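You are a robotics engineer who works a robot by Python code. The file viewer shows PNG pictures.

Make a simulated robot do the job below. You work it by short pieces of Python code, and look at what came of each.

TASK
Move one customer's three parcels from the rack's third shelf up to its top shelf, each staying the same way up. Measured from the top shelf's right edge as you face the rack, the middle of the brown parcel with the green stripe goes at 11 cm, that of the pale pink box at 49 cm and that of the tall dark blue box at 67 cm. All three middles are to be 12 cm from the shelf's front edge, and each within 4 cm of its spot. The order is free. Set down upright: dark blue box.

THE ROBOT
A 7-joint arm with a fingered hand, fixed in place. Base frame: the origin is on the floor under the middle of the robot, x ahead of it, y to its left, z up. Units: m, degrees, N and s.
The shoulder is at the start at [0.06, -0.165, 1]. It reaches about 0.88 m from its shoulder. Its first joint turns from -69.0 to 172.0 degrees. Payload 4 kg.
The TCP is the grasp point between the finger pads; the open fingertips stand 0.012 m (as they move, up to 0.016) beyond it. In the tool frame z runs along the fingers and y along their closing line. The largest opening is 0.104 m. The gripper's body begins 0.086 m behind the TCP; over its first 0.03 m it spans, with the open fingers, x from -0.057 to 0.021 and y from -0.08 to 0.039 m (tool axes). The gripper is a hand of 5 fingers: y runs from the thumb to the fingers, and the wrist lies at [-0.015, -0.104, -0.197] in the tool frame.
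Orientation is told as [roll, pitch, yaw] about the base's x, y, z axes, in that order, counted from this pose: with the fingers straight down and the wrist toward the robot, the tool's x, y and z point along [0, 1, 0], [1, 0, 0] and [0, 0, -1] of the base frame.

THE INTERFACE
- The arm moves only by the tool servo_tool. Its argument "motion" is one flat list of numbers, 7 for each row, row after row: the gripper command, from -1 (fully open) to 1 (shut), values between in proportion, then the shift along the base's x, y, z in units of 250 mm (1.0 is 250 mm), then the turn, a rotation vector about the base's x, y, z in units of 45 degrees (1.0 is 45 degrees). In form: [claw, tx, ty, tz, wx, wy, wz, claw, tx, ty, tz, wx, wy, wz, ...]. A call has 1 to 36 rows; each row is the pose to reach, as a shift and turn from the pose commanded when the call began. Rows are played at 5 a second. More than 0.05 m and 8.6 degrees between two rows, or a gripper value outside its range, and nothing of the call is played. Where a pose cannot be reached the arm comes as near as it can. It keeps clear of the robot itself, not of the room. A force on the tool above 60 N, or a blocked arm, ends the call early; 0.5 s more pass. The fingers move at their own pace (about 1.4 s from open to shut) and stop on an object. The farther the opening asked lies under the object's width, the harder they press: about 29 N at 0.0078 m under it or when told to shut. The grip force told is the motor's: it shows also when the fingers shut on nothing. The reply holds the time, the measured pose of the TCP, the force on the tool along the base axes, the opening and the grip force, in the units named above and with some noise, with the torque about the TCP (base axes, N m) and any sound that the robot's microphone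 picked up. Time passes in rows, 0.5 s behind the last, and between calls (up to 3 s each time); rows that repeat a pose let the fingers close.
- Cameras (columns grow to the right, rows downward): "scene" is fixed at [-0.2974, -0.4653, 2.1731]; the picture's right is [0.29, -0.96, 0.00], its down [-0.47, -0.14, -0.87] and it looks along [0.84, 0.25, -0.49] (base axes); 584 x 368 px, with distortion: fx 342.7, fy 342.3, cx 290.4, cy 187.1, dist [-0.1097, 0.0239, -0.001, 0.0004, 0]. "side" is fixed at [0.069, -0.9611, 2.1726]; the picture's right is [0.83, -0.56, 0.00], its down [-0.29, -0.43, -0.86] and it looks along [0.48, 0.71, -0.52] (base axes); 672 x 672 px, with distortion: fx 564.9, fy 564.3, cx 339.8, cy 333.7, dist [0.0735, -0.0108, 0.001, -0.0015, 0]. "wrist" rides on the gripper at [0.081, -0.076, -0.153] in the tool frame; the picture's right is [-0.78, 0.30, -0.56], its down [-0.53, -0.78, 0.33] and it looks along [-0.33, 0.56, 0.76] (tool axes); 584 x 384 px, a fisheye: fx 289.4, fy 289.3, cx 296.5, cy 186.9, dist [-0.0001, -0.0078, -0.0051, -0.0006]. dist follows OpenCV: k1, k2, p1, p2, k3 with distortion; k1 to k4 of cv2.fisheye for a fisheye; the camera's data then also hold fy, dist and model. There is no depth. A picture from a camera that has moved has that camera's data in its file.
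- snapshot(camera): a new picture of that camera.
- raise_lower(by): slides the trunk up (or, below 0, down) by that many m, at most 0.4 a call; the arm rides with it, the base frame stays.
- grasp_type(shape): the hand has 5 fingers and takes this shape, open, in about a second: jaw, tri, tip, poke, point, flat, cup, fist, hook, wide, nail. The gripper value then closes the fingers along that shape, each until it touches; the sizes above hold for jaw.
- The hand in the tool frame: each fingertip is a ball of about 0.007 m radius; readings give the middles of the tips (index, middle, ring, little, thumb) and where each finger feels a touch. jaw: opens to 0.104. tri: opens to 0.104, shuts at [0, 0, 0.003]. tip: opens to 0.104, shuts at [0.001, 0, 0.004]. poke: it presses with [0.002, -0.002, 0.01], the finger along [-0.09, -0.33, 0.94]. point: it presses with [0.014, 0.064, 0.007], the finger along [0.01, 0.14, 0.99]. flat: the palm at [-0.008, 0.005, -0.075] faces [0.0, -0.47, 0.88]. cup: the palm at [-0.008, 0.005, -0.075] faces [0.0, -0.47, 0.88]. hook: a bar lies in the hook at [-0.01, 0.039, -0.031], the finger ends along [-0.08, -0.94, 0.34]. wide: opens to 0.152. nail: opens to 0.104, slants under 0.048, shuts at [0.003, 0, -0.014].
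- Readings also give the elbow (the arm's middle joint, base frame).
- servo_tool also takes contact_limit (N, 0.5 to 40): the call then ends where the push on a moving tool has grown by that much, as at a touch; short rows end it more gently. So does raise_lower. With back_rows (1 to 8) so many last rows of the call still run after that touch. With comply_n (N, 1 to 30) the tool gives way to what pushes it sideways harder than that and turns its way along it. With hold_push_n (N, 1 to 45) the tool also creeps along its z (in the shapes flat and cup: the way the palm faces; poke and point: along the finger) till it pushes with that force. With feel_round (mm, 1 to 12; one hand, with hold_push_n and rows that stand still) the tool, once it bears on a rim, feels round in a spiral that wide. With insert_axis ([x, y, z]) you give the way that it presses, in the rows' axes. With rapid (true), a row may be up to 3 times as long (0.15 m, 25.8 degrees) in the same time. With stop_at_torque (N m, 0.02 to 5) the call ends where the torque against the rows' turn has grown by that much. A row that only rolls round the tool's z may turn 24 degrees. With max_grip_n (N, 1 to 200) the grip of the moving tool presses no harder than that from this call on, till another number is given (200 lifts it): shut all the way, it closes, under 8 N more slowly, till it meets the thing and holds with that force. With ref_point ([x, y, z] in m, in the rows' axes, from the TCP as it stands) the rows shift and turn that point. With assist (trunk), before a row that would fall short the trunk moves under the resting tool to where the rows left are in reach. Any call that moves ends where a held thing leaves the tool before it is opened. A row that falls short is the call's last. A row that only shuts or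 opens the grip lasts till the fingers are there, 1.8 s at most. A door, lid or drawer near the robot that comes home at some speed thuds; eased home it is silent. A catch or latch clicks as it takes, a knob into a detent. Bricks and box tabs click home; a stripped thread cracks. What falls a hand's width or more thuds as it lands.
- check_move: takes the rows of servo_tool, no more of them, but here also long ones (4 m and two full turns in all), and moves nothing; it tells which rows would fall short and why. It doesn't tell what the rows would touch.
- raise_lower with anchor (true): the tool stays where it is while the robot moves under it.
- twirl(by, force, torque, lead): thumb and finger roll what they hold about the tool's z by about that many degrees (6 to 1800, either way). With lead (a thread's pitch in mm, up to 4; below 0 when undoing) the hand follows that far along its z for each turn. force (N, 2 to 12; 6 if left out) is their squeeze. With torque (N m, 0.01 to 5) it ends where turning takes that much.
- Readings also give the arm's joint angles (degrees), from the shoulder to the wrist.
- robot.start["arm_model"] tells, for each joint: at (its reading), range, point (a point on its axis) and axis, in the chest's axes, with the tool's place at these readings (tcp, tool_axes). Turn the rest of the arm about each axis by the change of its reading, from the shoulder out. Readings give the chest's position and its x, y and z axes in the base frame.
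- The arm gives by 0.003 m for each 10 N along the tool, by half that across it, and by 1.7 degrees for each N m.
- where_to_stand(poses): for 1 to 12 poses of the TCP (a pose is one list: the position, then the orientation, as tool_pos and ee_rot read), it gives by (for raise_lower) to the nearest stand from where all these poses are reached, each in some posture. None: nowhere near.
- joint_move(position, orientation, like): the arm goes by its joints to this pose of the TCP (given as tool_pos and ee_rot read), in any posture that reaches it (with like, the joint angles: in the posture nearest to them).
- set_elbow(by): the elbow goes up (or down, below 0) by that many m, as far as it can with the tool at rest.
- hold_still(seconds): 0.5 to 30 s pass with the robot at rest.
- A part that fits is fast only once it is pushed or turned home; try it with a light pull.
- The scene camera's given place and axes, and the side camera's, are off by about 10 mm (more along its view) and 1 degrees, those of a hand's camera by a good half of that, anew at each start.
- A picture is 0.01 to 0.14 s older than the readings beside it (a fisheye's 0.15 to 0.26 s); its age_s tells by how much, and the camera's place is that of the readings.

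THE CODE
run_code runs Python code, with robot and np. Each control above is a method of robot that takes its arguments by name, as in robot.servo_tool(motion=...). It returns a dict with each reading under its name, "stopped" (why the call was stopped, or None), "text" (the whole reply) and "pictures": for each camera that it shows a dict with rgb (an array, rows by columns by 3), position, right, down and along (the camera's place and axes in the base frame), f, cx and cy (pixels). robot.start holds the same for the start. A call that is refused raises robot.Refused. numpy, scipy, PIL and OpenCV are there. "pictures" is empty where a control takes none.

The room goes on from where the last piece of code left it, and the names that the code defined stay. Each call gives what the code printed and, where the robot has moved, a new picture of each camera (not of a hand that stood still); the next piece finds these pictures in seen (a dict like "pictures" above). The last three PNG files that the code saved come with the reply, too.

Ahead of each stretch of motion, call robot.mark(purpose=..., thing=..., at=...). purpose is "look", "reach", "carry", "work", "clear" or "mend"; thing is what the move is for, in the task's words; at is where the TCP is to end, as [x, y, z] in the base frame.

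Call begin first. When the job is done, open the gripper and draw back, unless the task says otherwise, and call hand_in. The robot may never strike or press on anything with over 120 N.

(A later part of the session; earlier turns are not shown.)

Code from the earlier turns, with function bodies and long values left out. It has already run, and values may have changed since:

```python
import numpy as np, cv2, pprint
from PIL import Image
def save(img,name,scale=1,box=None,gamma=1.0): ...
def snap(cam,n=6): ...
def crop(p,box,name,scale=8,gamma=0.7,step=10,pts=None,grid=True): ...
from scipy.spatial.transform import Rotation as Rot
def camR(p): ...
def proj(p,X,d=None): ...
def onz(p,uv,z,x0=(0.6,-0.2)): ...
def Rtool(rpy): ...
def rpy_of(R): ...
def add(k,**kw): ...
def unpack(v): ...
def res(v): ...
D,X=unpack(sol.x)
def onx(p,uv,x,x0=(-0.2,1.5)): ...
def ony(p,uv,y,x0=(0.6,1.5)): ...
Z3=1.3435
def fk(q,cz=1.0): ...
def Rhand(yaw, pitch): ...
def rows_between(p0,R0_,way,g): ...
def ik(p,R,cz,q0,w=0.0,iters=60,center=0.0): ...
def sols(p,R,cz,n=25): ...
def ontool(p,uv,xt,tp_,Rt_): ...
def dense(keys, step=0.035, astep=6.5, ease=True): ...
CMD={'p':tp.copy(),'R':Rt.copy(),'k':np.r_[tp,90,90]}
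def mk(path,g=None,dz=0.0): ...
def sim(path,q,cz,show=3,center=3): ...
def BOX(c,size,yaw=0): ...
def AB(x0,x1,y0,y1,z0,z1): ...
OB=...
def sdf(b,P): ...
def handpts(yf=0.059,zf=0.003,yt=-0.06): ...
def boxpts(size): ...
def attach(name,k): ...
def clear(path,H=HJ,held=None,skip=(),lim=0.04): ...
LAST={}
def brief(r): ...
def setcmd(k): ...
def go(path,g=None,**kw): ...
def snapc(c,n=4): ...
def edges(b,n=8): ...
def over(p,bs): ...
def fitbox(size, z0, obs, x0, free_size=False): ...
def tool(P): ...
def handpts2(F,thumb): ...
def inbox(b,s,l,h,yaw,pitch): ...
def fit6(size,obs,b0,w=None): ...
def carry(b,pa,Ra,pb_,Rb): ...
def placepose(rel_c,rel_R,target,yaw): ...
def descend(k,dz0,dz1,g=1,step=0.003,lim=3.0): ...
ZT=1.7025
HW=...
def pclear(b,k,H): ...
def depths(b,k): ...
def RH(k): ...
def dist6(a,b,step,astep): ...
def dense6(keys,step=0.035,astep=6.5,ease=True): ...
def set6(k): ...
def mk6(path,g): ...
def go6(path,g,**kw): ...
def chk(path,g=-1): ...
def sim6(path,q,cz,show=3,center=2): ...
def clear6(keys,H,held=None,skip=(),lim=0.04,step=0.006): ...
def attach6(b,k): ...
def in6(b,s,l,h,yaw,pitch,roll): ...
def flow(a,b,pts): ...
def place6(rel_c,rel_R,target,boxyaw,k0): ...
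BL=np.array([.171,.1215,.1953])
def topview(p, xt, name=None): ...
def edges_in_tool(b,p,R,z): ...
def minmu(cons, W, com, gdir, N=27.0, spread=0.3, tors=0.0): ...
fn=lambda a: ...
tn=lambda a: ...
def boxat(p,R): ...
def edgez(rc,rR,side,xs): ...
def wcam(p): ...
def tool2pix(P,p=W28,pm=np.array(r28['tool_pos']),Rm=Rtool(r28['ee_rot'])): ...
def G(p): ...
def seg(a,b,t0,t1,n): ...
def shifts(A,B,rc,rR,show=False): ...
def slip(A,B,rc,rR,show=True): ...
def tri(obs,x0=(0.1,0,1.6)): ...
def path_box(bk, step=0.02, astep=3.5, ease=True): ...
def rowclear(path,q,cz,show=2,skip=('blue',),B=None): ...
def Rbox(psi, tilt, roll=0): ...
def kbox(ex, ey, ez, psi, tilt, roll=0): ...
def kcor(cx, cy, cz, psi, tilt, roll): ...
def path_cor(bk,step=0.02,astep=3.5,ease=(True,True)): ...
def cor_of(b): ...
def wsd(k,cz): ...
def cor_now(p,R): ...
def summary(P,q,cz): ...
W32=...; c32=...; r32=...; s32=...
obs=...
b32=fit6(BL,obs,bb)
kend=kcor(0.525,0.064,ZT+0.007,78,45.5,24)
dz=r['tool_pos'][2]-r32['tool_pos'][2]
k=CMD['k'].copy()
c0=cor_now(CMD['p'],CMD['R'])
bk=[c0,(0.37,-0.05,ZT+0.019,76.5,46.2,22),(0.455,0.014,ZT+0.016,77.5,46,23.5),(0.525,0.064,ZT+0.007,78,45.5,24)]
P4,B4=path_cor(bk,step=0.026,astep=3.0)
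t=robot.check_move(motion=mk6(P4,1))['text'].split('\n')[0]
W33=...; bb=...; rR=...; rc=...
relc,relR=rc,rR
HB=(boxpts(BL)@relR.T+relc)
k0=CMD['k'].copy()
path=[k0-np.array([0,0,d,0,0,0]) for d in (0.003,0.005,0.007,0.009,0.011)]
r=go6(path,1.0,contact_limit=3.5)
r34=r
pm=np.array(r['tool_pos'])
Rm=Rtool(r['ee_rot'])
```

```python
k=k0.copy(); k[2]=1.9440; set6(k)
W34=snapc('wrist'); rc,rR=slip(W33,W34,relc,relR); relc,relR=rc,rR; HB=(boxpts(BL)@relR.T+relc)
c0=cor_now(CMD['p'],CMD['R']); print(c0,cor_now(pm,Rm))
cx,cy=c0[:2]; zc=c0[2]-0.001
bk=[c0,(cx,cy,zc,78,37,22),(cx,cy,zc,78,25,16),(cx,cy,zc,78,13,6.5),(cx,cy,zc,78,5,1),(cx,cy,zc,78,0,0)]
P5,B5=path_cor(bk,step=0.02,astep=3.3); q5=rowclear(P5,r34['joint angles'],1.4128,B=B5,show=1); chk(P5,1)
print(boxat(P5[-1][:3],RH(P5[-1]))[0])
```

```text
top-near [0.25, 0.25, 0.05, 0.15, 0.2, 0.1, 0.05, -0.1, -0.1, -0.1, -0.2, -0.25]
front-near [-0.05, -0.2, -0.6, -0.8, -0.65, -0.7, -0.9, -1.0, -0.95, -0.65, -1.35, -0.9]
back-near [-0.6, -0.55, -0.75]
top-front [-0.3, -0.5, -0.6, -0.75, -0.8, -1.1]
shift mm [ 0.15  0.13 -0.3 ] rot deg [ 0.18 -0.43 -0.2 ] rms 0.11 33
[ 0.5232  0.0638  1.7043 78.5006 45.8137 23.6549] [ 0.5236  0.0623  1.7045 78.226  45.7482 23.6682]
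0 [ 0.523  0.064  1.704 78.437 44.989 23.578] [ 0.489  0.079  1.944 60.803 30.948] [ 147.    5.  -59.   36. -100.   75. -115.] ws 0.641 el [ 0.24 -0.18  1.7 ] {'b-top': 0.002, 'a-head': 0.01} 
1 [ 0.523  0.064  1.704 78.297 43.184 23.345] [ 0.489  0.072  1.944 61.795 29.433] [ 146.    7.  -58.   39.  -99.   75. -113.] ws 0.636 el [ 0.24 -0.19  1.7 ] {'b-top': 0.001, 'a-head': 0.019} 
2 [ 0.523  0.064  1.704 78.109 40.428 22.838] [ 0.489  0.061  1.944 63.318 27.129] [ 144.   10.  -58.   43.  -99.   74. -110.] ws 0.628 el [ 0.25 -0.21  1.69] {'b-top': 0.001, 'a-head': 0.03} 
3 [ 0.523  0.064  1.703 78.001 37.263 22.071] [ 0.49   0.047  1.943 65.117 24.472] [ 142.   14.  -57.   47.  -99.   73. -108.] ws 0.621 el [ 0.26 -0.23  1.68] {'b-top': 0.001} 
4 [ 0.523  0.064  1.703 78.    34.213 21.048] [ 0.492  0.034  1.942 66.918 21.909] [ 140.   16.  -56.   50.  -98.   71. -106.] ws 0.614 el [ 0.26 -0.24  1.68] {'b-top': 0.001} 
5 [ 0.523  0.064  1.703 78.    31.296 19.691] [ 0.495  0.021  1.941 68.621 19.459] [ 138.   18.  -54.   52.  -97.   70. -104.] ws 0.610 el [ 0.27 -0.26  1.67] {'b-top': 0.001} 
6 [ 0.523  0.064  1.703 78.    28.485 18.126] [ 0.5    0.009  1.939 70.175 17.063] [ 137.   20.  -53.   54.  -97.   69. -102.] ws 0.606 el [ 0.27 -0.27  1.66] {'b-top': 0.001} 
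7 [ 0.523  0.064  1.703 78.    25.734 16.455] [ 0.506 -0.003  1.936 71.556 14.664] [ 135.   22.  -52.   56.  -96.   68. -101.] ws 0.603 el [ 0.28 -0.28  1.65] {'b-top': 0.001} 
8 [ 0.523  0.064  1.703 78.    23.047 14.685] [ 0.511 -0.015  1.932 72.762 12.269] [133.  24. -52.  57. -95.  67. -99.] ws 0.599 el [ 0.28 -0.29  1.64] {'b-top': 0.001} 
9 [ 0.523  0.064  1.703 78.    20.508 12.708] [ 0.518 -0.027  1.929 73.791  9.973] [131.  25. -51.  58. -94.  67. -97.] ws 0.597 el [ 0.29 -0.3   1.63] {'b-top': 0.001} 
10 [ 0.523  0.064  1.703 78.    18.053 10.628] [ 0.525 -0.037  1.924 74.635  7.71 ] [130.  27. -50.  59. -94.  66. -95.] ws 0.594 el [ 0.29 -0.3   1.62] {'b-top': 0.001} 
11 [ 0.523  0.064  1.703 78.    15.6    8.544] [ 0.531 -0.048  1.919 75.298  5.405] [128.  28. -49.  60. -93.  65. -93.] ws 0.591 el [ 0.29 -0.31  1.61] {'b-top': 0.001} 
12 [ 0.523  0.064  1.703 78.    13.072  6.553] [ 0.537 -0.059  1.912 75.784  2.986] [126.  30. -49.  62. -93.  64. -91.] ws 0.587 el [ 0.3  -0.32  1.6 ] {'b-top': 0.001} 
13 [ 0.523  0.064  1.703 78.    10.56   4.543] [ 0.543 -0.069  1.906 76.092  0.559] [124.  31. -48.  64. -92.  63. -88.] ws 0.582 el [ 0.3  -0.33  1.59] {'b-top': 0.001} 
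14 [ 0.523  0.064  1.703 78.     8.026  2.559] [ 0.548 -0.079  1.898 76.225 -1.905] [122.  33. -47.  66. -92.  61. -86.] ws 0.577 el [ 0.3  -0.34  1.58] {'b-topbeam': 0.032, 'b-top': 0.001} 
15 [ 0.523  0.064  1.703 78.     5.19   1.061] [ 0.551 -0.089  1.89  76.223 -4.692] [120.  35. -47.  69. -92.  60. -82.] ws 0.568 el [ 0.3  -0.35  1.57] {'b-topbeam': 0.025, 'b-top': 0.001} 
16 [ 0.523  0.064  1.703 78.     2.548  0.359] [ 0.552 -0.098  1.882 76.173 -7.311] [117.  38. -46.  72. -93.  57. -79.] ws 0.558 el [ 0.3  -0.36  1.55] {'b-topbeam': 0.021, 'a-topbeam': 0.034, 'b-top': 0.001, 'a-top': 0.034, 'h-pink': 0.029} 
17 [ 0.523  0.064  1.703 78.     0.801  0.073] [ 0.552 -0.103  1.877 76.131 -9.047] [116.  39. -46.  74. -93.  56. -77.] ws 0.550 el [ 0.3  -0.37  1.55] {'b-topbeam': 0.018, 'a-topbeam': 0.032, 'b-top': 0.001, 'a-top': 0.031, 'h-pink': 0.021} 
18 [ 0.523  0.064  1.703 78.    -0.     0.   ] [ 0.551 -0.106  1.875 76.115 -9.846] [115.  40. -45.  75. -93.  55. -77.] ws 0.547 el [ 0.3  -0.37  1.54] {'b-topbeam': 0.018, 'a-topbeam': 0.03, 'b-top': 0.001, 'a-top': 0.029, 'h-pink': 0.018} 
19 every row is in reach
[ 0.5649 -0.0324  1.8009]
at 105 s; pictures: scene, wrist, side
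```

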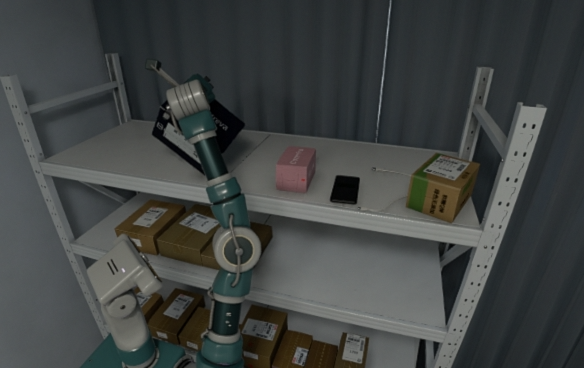

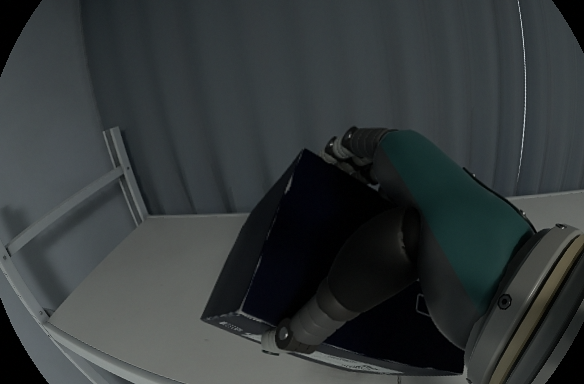

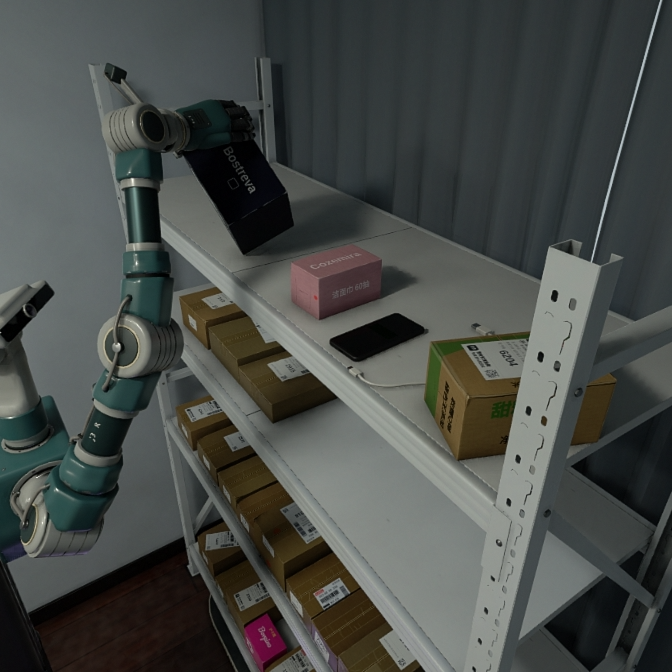

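```python
robot.mark(purpose="carry",thing="tall dark blue box",at=[float(v) for v in P5[-1][:3]])
r=go6(P5,1.0); r35=r
W35=snapc('wrist'); c35=snapc('scene'); s35=snapc('side')
rc,rR=slip(W34,W35,relc,relR)
pm=np.array(r['tool_pos']); Rm=Rtool(r['ee_rot']); bb=(pm+Rm@rc,np.array(BL)/2,Rm@rR)
print(bb[0],Rot.from_matrix(bb[2]).as_euler('xyz',degrees=True))
crop(W35,(180,100,500,384),'w.png',4,gamma=0.5,step=20,pts=over(W35,[bb]))
crop(c35,(190,80,370,230),'c.png',6,gamma=0.55,step=10,pts=over(c35,[bb,OB['pink']]))
crop(s35,(180,110,420,380),'s.png',4,gamma=0.55,step=20,pts=over(s35,[bb,OB['pink']]))
```

```text
stopped None | time 109.0 | tool_pos [0.552, -0.1082, 1.8748] | ee_rot [99.6, -0.4, -13.8] | contact_force [-0.1, 0.6, -4.0] | torque [-0.07, -0.01, -0.06] | grip_width 0.1203 | grip_force 29.0 | joint angles [115.9, 39.7, -46.0, 75.9, -93.2, 55.2, -76.1] | elbow [0.2996, -0.3714, 1.542] | chest position [0.0042, -0.0052, 1.4125] | 
fingertips [[0.0064, 0.0671, -0.0029], [-0.0112, 0.0661, 0.0006], [-0.0275, 0.0654, -0.003], [-0.0447, 0.0605, -0.021], [0.0016, -0.0712, -0.0042]]
touch [[0.005, 0.0615, -0.0077], [-0.0105, 0.0606, -0.0005], [-0.0283, 0.0624, -0.0093], [-0.0453, 0.0601, -0.0168], [0.0009, -0.0633, -0.0127]]
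joints allow a turn about the tool's z of [60.0, -50.0]
pos err [ 0.0006 -0.0027 -0.0001] rot err [-0.3  0.   0.1]
top-near [0.05, 0.05, -2.35, 0.05, 0.25, 0.25, 0.25, -2.85, 0.55, 0.65, 0.8, 0.9]
front-near [-0.0, 0.2, 0.4, 0.4, 0.45, 0.5, 0.6, 0.6, 0.75, 0.65, 1.0, 0.95]
back-near [0.3, 0.2, -0.5]
top-front [0.8, 0.8, 0.8, 0.8, 0.8, -5.1]
shift mm [-0.54  0.19  1.25] rot deg [-0.81 -0.73  0.19] rms 0.7 32
[ 0.5663 -0.0351  1.7991] [ 0.2987  0.9586 77.3807]
at 109 s; pictures: scene, wrist, side, w.png, c.png, s.png
```

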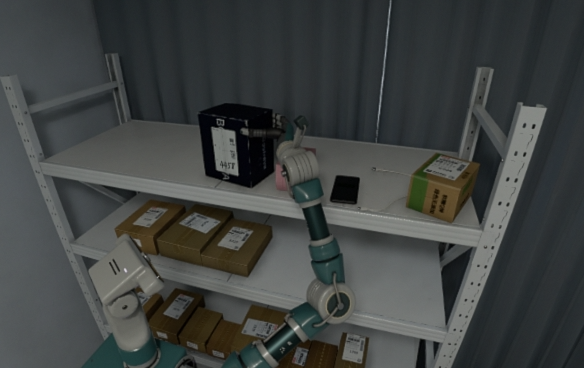

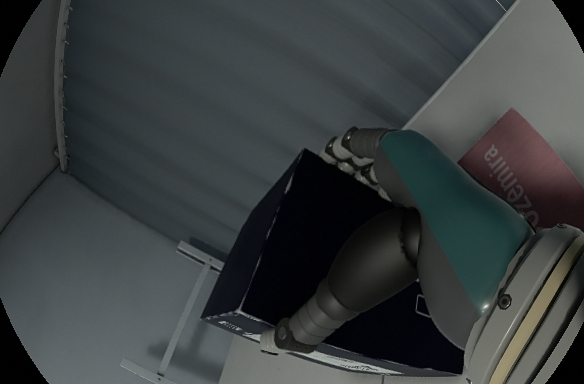

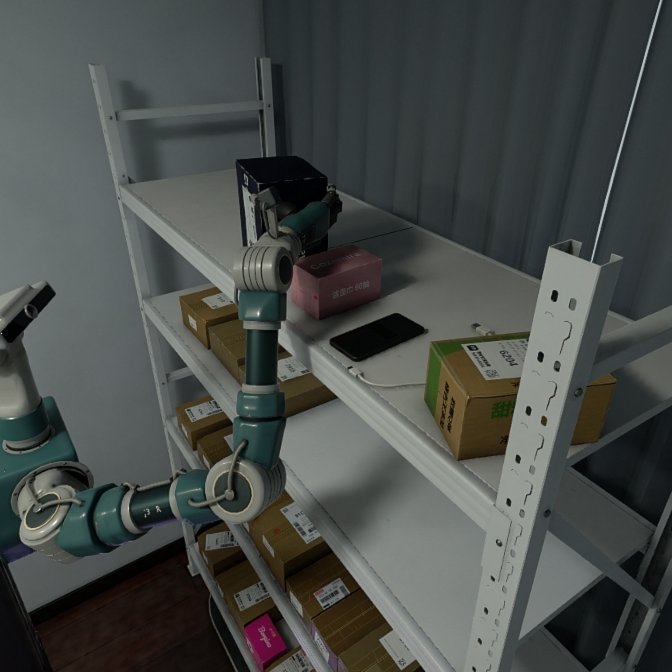

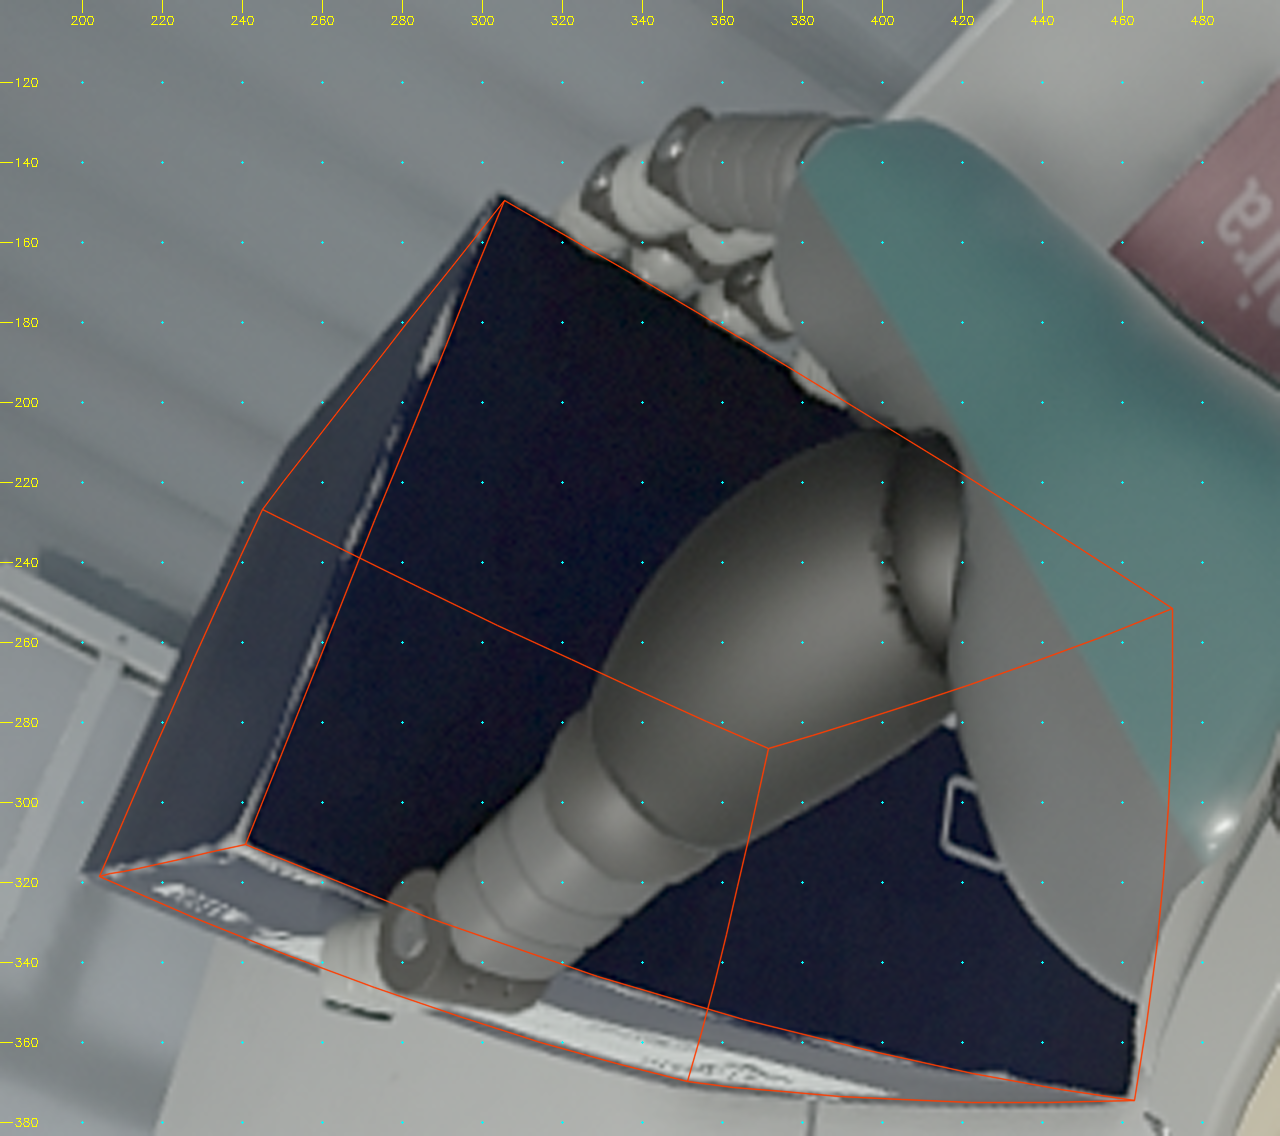

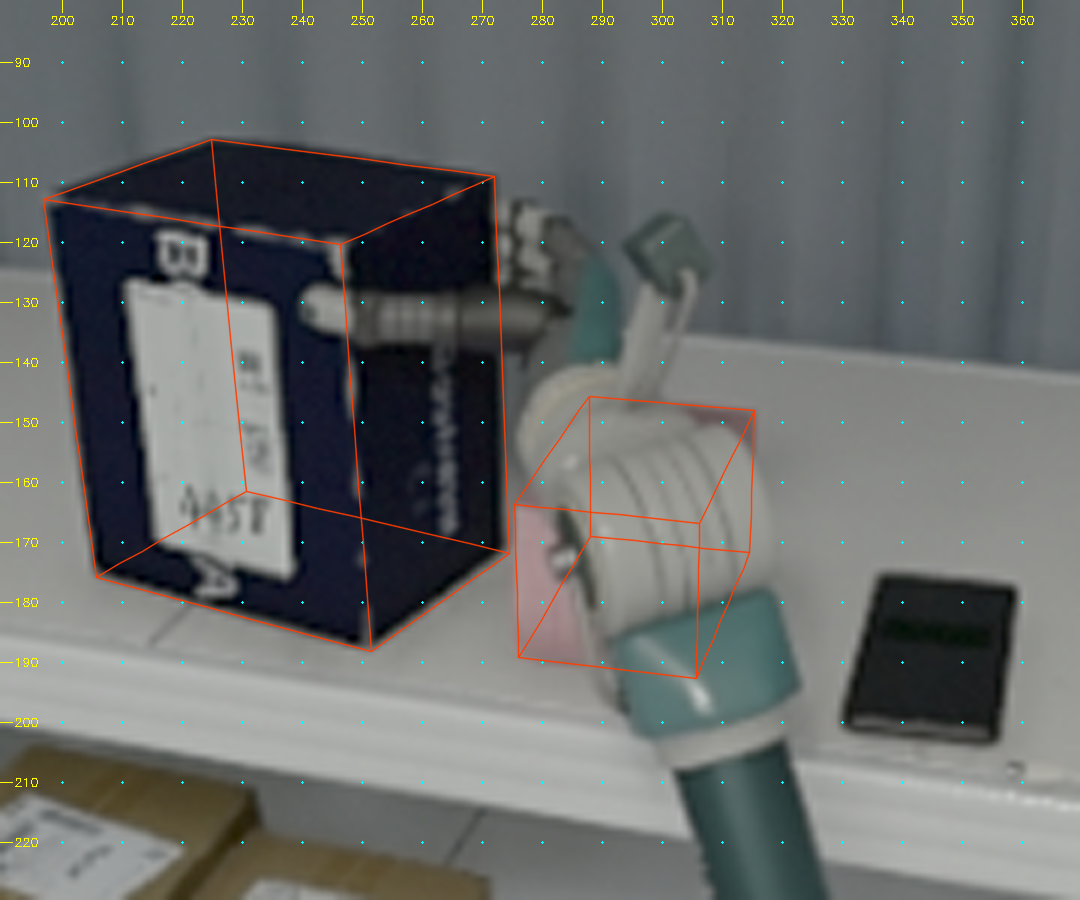

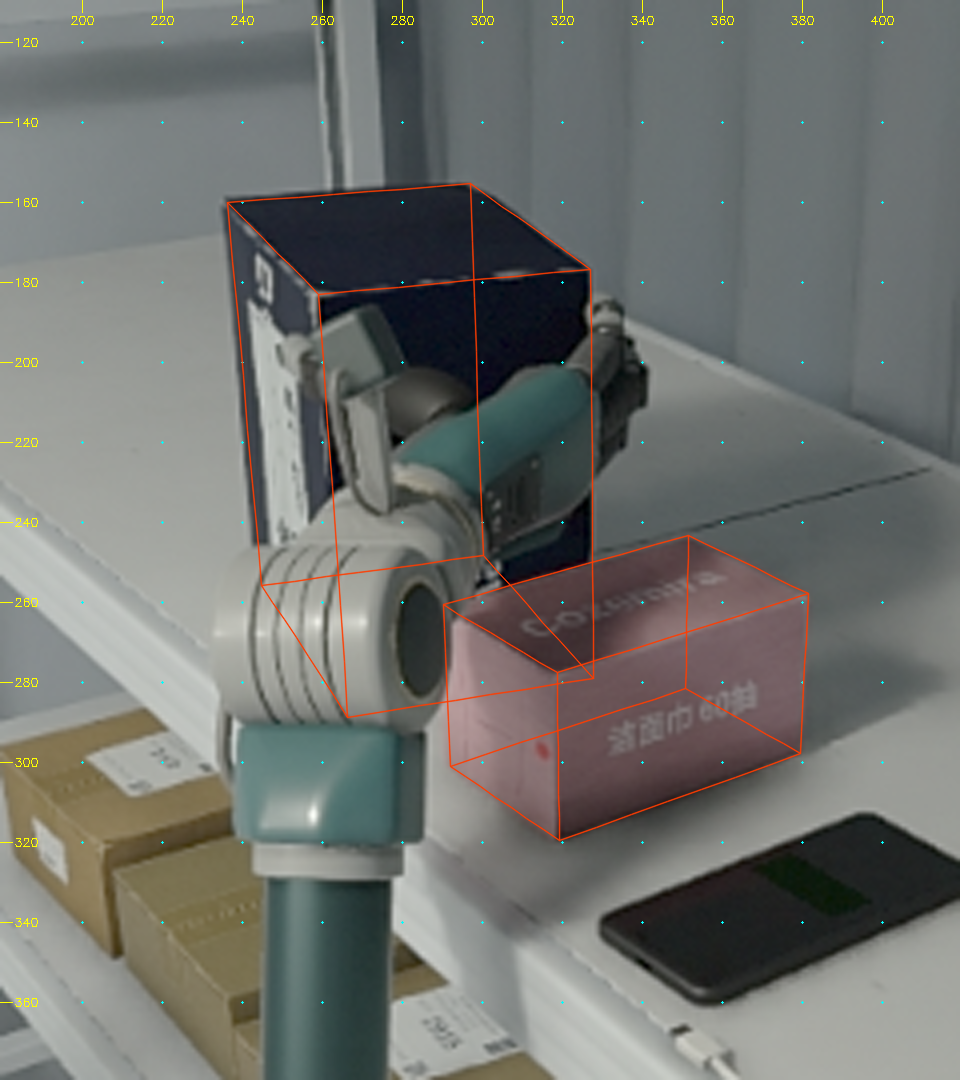

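```python
OB['blue']=BOX([0.566,-0.035,ZT+BL[2]/2],BL,77.6)
kd=CMD['k'].copy(); kd[2]-=0.002
R=RH(kd); u=np.array([np.cos(np.radians(77)),np.sin(np.radians(77)),0])
ka=kd.copy(); ka[:3]+=-0.035*u+[0,0,0.008]
kb=np.array([0.50,-0.19,1.90,72,-9,0]); kc=np.array([0.40,-0.24,1.895,68,-8,0]); ke=np.array([0.31,-0.28,1.86,66,-8,0])
keys=[kd,ka,kb,kc,ke]
clear6([ka,kb,kc,ke],HW); clear6([kd,ka],HW)
P6=dense6(keys,step=0.032,astep=5); print(P6.round(3))
q=np.array(r35['joint angles'])
for k in P6:
    q,e=ik(k[:3],RH(k),1.4125,q,center=0); pts=fk(q,1.4125)[2]; A=np.vstack([np.linspace(pts[1],pts[3],10),np.linspace(pts[3],pts[5],10)])
    print(q.round(0),round(sdf(OB['topbeam'],A).min()-0.055,3),round(sdf(OB['head'],A).min()-0.055,3),round(e,4))
chk(np.vstack([kd,P6]),-1)
```

```text
48 {'hand-blue': (0.036, 0), 'hand-pink': (0.027, 0)}
6 {'hand-blue': (0.013, 0), 'hand-pink': (0.017, 0)}
[[ 0.55  -0.115  1.875 76.115 -9.846 -0.353]
 [ 0.545 -0.135  1.88  76.115 -9.846 -0.353]
 [ 0.532 -0.159  1.889 75.228 -9.669 -0.256]
 [ 0.513 -0.179  1.898 73.121 -9.241 -0.058]
 [ 0.49  -0.197  1.9   71.44  -8.861  0.   ]
 [ 0.465 -0.211  1.899 70.229 -8.511  0.   ]
 [ 0.438 -0.223  1.898 69.211 -8.21   0.   ]
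 [ 0.412 -0.235  1.896 68.342 -8.024  0.   ]
 [ 0.385 -0.247  1.893 67.596 -8.     0.   ]
 [ 0.36  -0.258  1.885 66.944 -8.     0.   ]
 [ 0.335 -0.269  1.874 66.412 -8.     0.   ]
 [ 0.318 -0.276  1.865 66.119 -8.     0.   ]
 [ 0.31  -0.28   1.86  66.    -8.     0.   ]]
[115.  41. -45.  75. -92.  55. -78.] 0.03 0.126 0.0
[116.  42. -44.  73. -90.  57. -80.] 0.036 0.126 0.0
[117.  43. -43.  72. -89.  60. -82.] 0.052 0.126 0.0
[120.  45. -43.  73. -89.  63. -81.] 0.074 0.126 0.0
[121.  48. -43.  75. -89.  65. -79.] 0.097 0.128 0.0
[123.  51. -43.  78. -89.  68. -77.] 0.119 0.129 0.0
[124.  54. -42.  80. -88.  70. -75.] 0.141 0.131 0.0
[125.  56. -41.  83. -87.  73. -74.] 0.163 0.132 0.0
[127.  59. -40.  85. -86.  75. -73.] 0.184 0.132 0.0
[127.  62. -39.  88. -85.  77. -72.] 0.205 0.134 0.0
[127.  66. -37.  90. -82.  79. -71.] 0.226 0.135 0.0
[127.  68. -36.  93. -81.  80. -70.] 0.24 0.136 0.0
[127.  70. -36.  93. -80.  80. -70.] 0.247 0.136 0.0002
14 every row is in reach
at 109 s; pictures: scene, wrist, side
```

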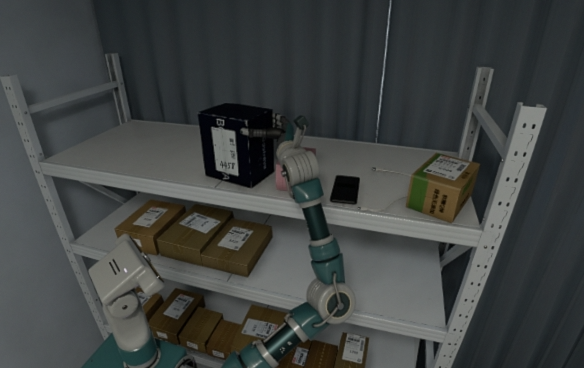

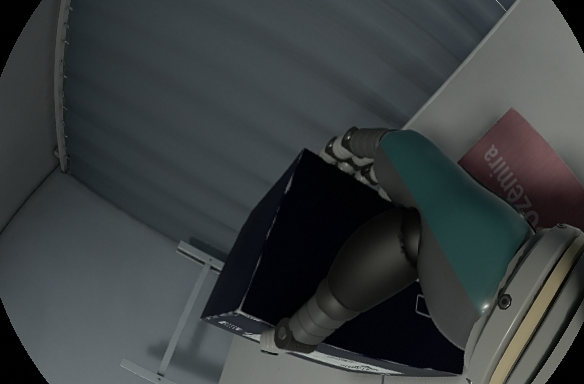

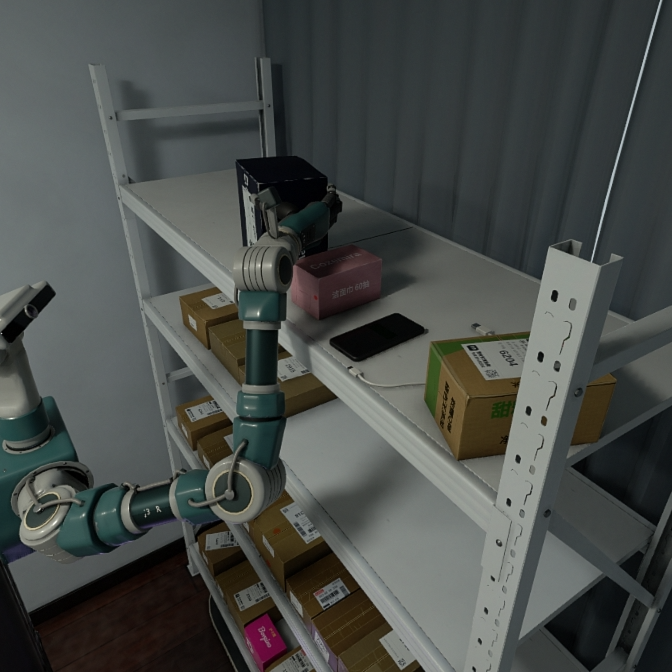

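```python
robot.mark(purpose="clear",thing="tall dark blue box",at=[float(v) for v in P6[-1][:3]])
r=go6([kd,kd,kd],[1,1,-1]); r36=r
if r['stopped'] is None and r['grip_width']>0.14 and np.linalg.norm(r['contact_force'])<3:
    r=go6(P6,-1.0); r37=r
W37=snapc('wrist'); c37=snapc('scene'); s37=snapc('side')
bs=[OB['blue'],OB['pink'],OB['brown']]
crop(c37,(180,80,500,250),'c.png',4,gamma=0.6,step=20,pts=over(c37,bs))
crop(s37,(200,130,672,490),'s.png',3,gamma=0.6,step=20,pts=over(s37,bs))
crop(W37,(0,0,584,384),'w.png',2,gamma=0.6,step=50,pts=over(W37,bs))
```

```text
stopped None | time 110.7 | tool_pos [0.5512, -0.1074, 1.8718] | ee_rot [100.0, -0.3, -14.0] | contact_force [-0.5, 0.6, 0.0] | torque [0.0, 0.03, -0.01] | grip_width 0.1521 | grip_force 0.0 | joint angles [115.4, 40.0, -46.0, 76.6, -93.6, 54.8, -75.3] | elbow [0.2977, -0.3717, 1.5414] | chest position [0.0028, -0.0036, 1.4131] | 
mean force [0.45, -0.3, 0.24]
fingertips [[0.0056, 0.0821, -0.0146], [-0.0109, 0.0824, -0.0132], [-0.0271, 0.0824, -0.0164], [-0.0461, 0.0785, -0.038], [-0.0001, -0.0838, -0.0156]]
joints allow a turn about the tool's z of [60.0, -50.0]
pos err [-0.0002 -0.0019 -0.0011] rot err [ 0.2  0.  -0.1]
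stopped None | time 114.1 | tool_pos [0.31, -0.2822, 1.8618] | ee_rot [98.3, 0.1, -24.0] | contact_force [0.0, -0.5, 0.5] | torque [-0.03, -0.03, 0.02] | grip_width 0.152 | grip_force 0.0 | joint angles [126.9, 68.4, -34.6, 93.6, -81.0, 80.9, -68.8] | elbow [0.1598, -0.4759, 1.5058] | chest position [0.0003, -0.006, 1.4116] | 
fingertips [[0.0056, 0.0821, -0.0146], [-0.0109, 0.0824, -0.0132], [-0.0271, 0.0824, -0.0164], [-0.0461, 0.0785, -0.038], [-0.0003, -0.084, -0.0152]]
joints allow a turn about the tool's z of [90.0, -90.0]
pos err [ 0.     -0.0022  0.0018] rot err [ 0.3 -0.  -0. ]
at 114 s; pictures: scene, wrist, side, c.png, s.png, w.png
```

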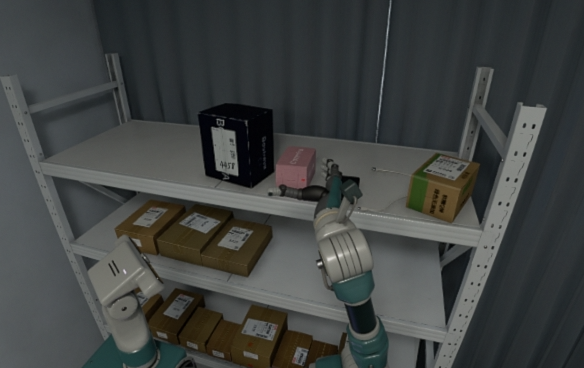

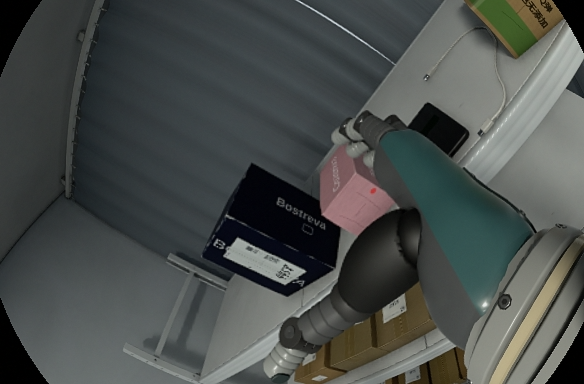

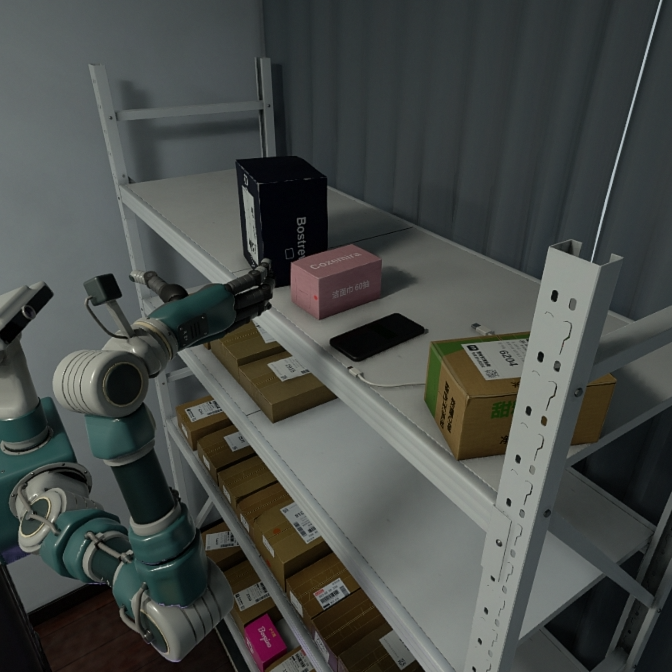

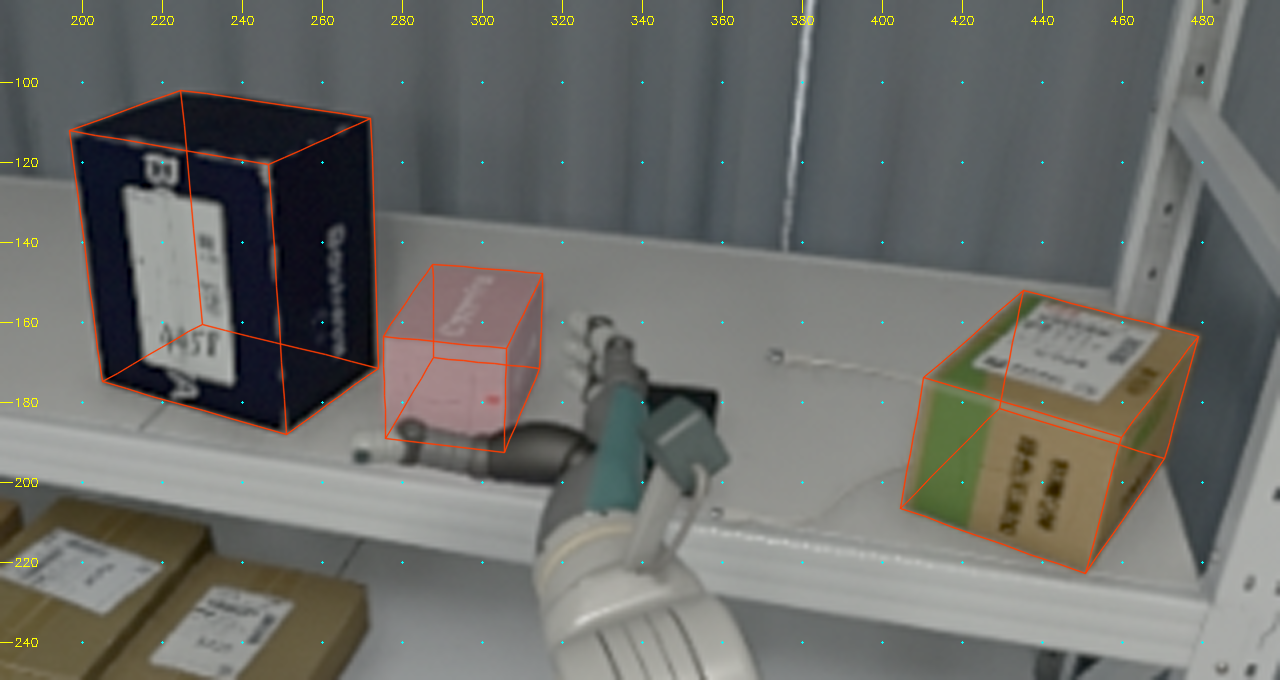

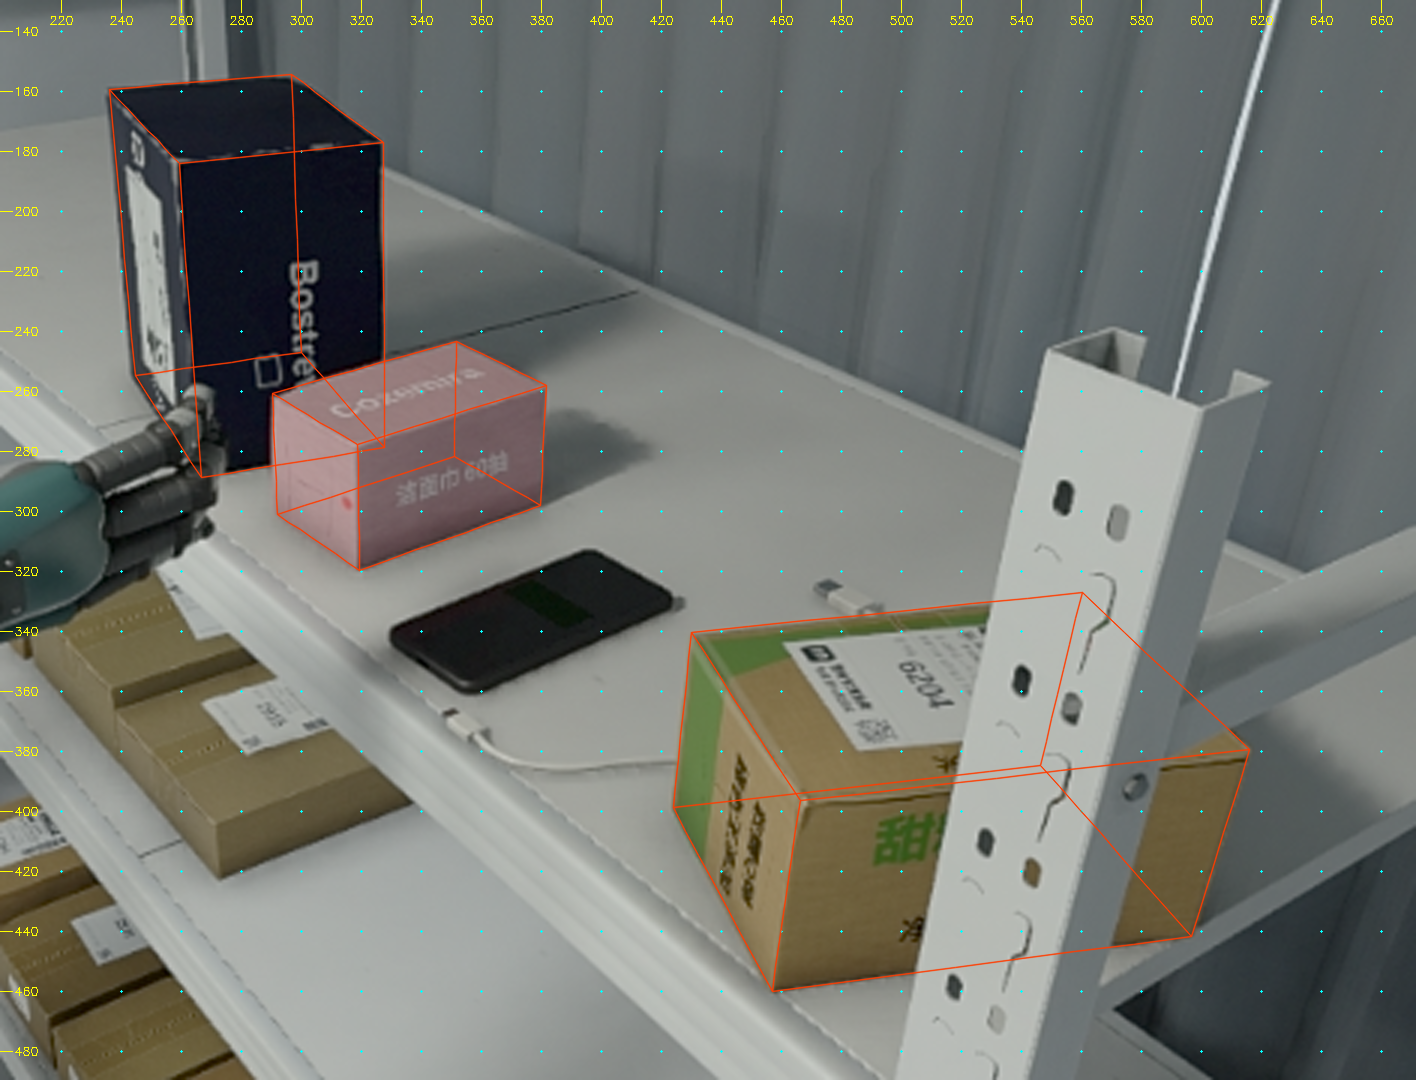

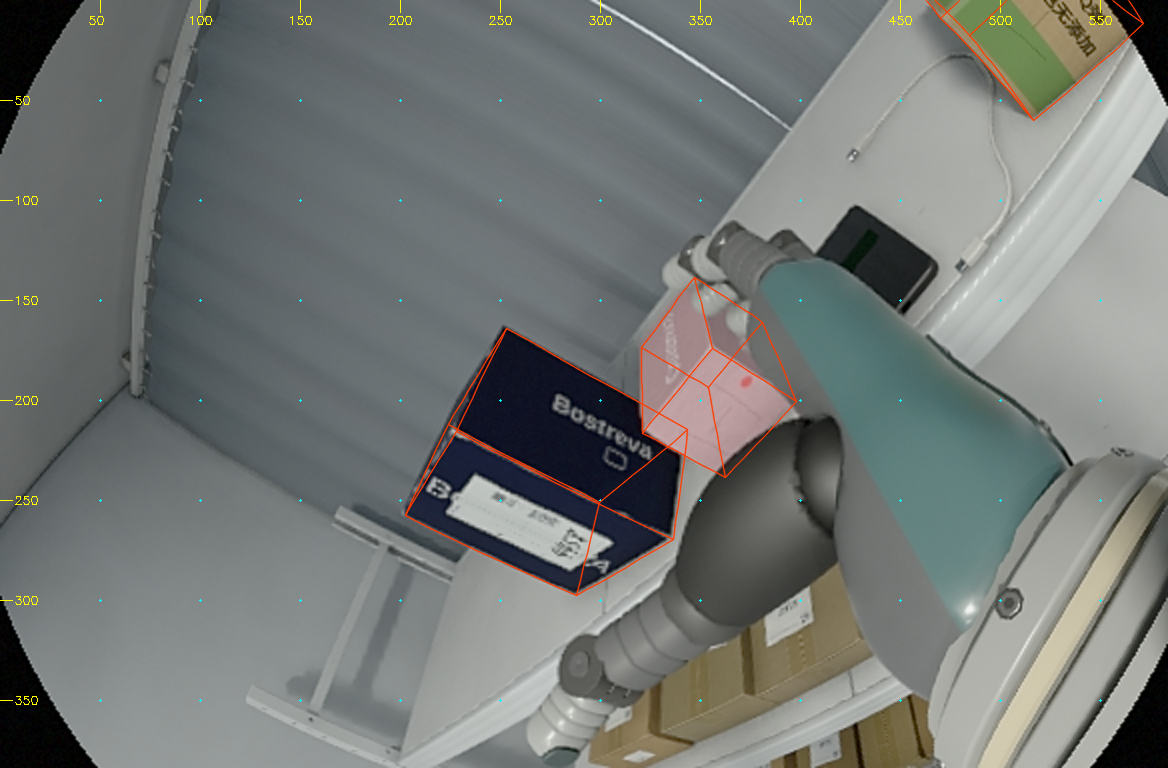

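```python
XF,YR=0.447,-0.70
for n,t in (('brown',0.11),('pink',0.49),('blue',0.67)):
    c=OB[n][0]; print(n,'from right %.3f'%(c[1]-YR),'from front %.3f'%(c[0]-XF),'off %.3f'%np.hypot(c[1]-YR-t,c[0]-XF-0.12))
E=[np.linspace([XF,YR,ZT],[XF,0.7,ZT],30),np.linspace([XF,YR,ZT],[0.95,YR,ZT],20)]
spots=[np.array([[XF+0.12+0.04*np.cos(a),YR+t+0.04*np.sin(a),ZT] for a in np.linspace(0,2*np.pi,24)]) for t in(0.11,0.49,0.67)]
crop(c37,(20,70,540,260),'c.png',3,gamma=0.6,grid=False,pts=[proj(c37,e) for e in E+spots])
s0=robot.start['pictures']
a=np.hstack([s0['scene']['rgb'][90:368,20:520],np.clip(c37['rgb'],0,255).astype(np.uint8)[90:368,20:520]]); a=np.vstack([a[:,:500],a[:,500:]])
Image.fromarray(cv2.resize((255*(a/255.)**0.65).astype(np.uint8),None,fx=2,fy=2,interpolation=cv2.INTER_CUBIC)).save('cmp.png')
p0=dict(s0['scene']); p0['d']=D['scene']; p0['rgb']=p0['rgb'].astype(float)
for nm,uv,z in (('b3 label',(236,238),Z3+0.054),('b2 label',(200,221),Z3+0.075),('b1 label',(153,215),Z3+0.07),('phone',(356,200),ZT+0.008),('plug',(373,168),ZT)):
    f=np.array(flow(c37,p0,[uv])[0]); print(nm,f,(np.array(onz(c37,np.array(uv,float),z))-np.array(onz(c37,np.array(uv,float)+f,z))).round(4))
```

```text
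brown from right 0.090 from front 0.122 off 0.020
pink from right 0.488 from front 0.125 off 0.006
blue from right 0.665 from front 0.119 off 0.005
b3 label [2.96 0.53] [-0.0003  0.0118  0.    ]
b2 label [1.02 0.3 ] [0.0006 0.0049 0.    ]
b1 label [ 0.02 -0.  ] [-0.      0.0001  0.    ]
phone [-1.02  0.23] [ 0.0019 -0.0024  0.    ]
plug [-0.08 -0.09] [-0.0006 -0.0003  0.    ]
at 114 s; pictures: c.png, cmp.png
```

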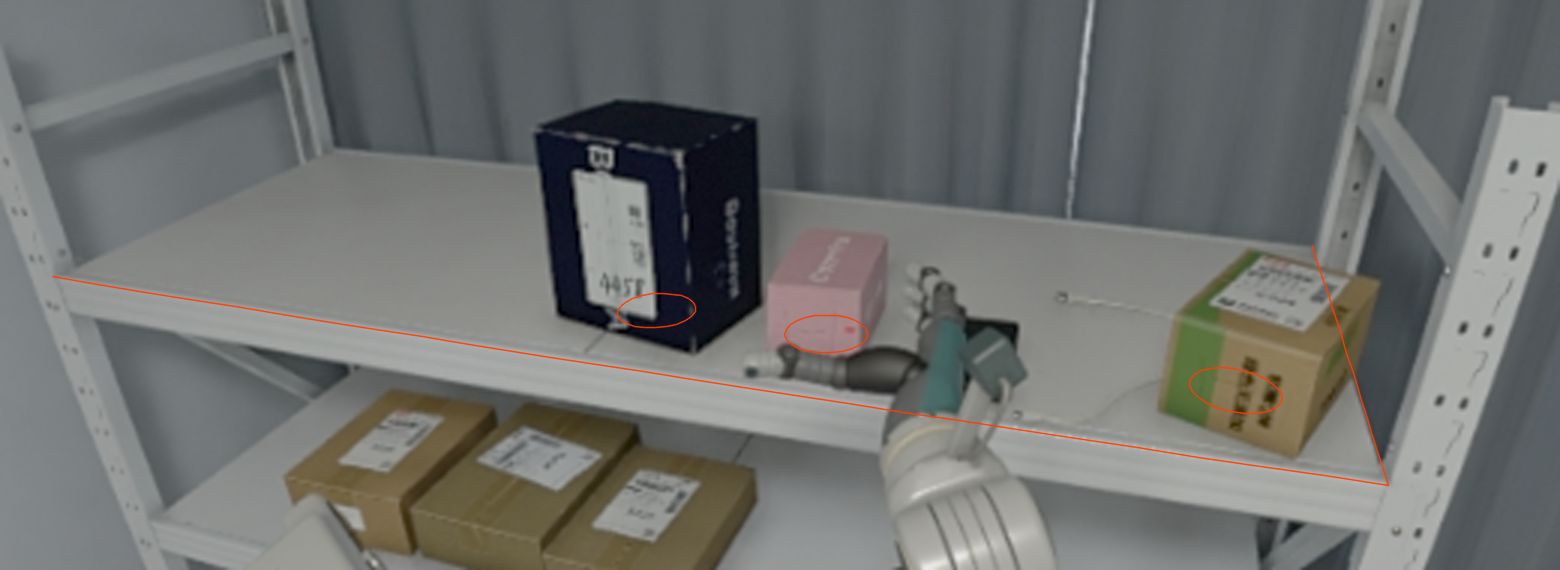

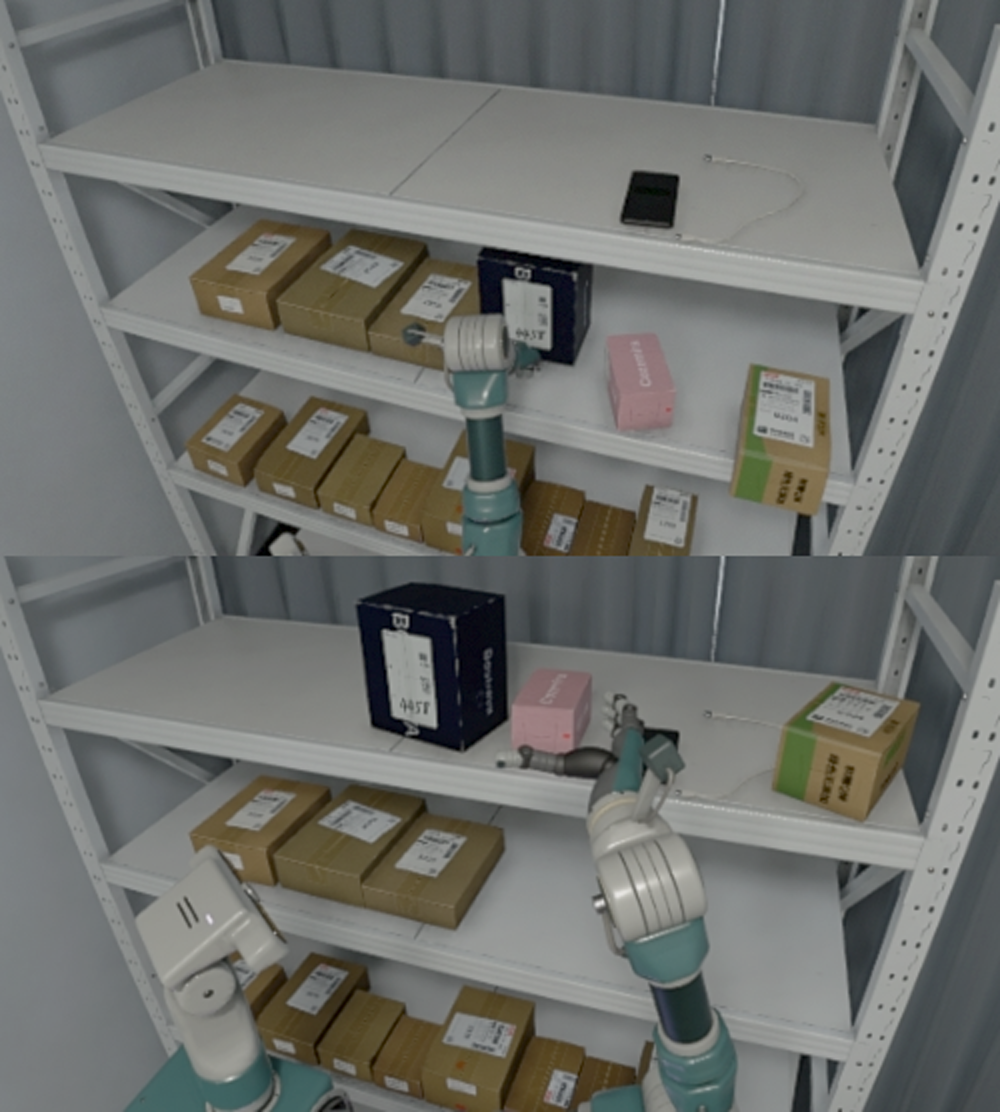

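Request:
hand_in()

```text
Handed in.
```

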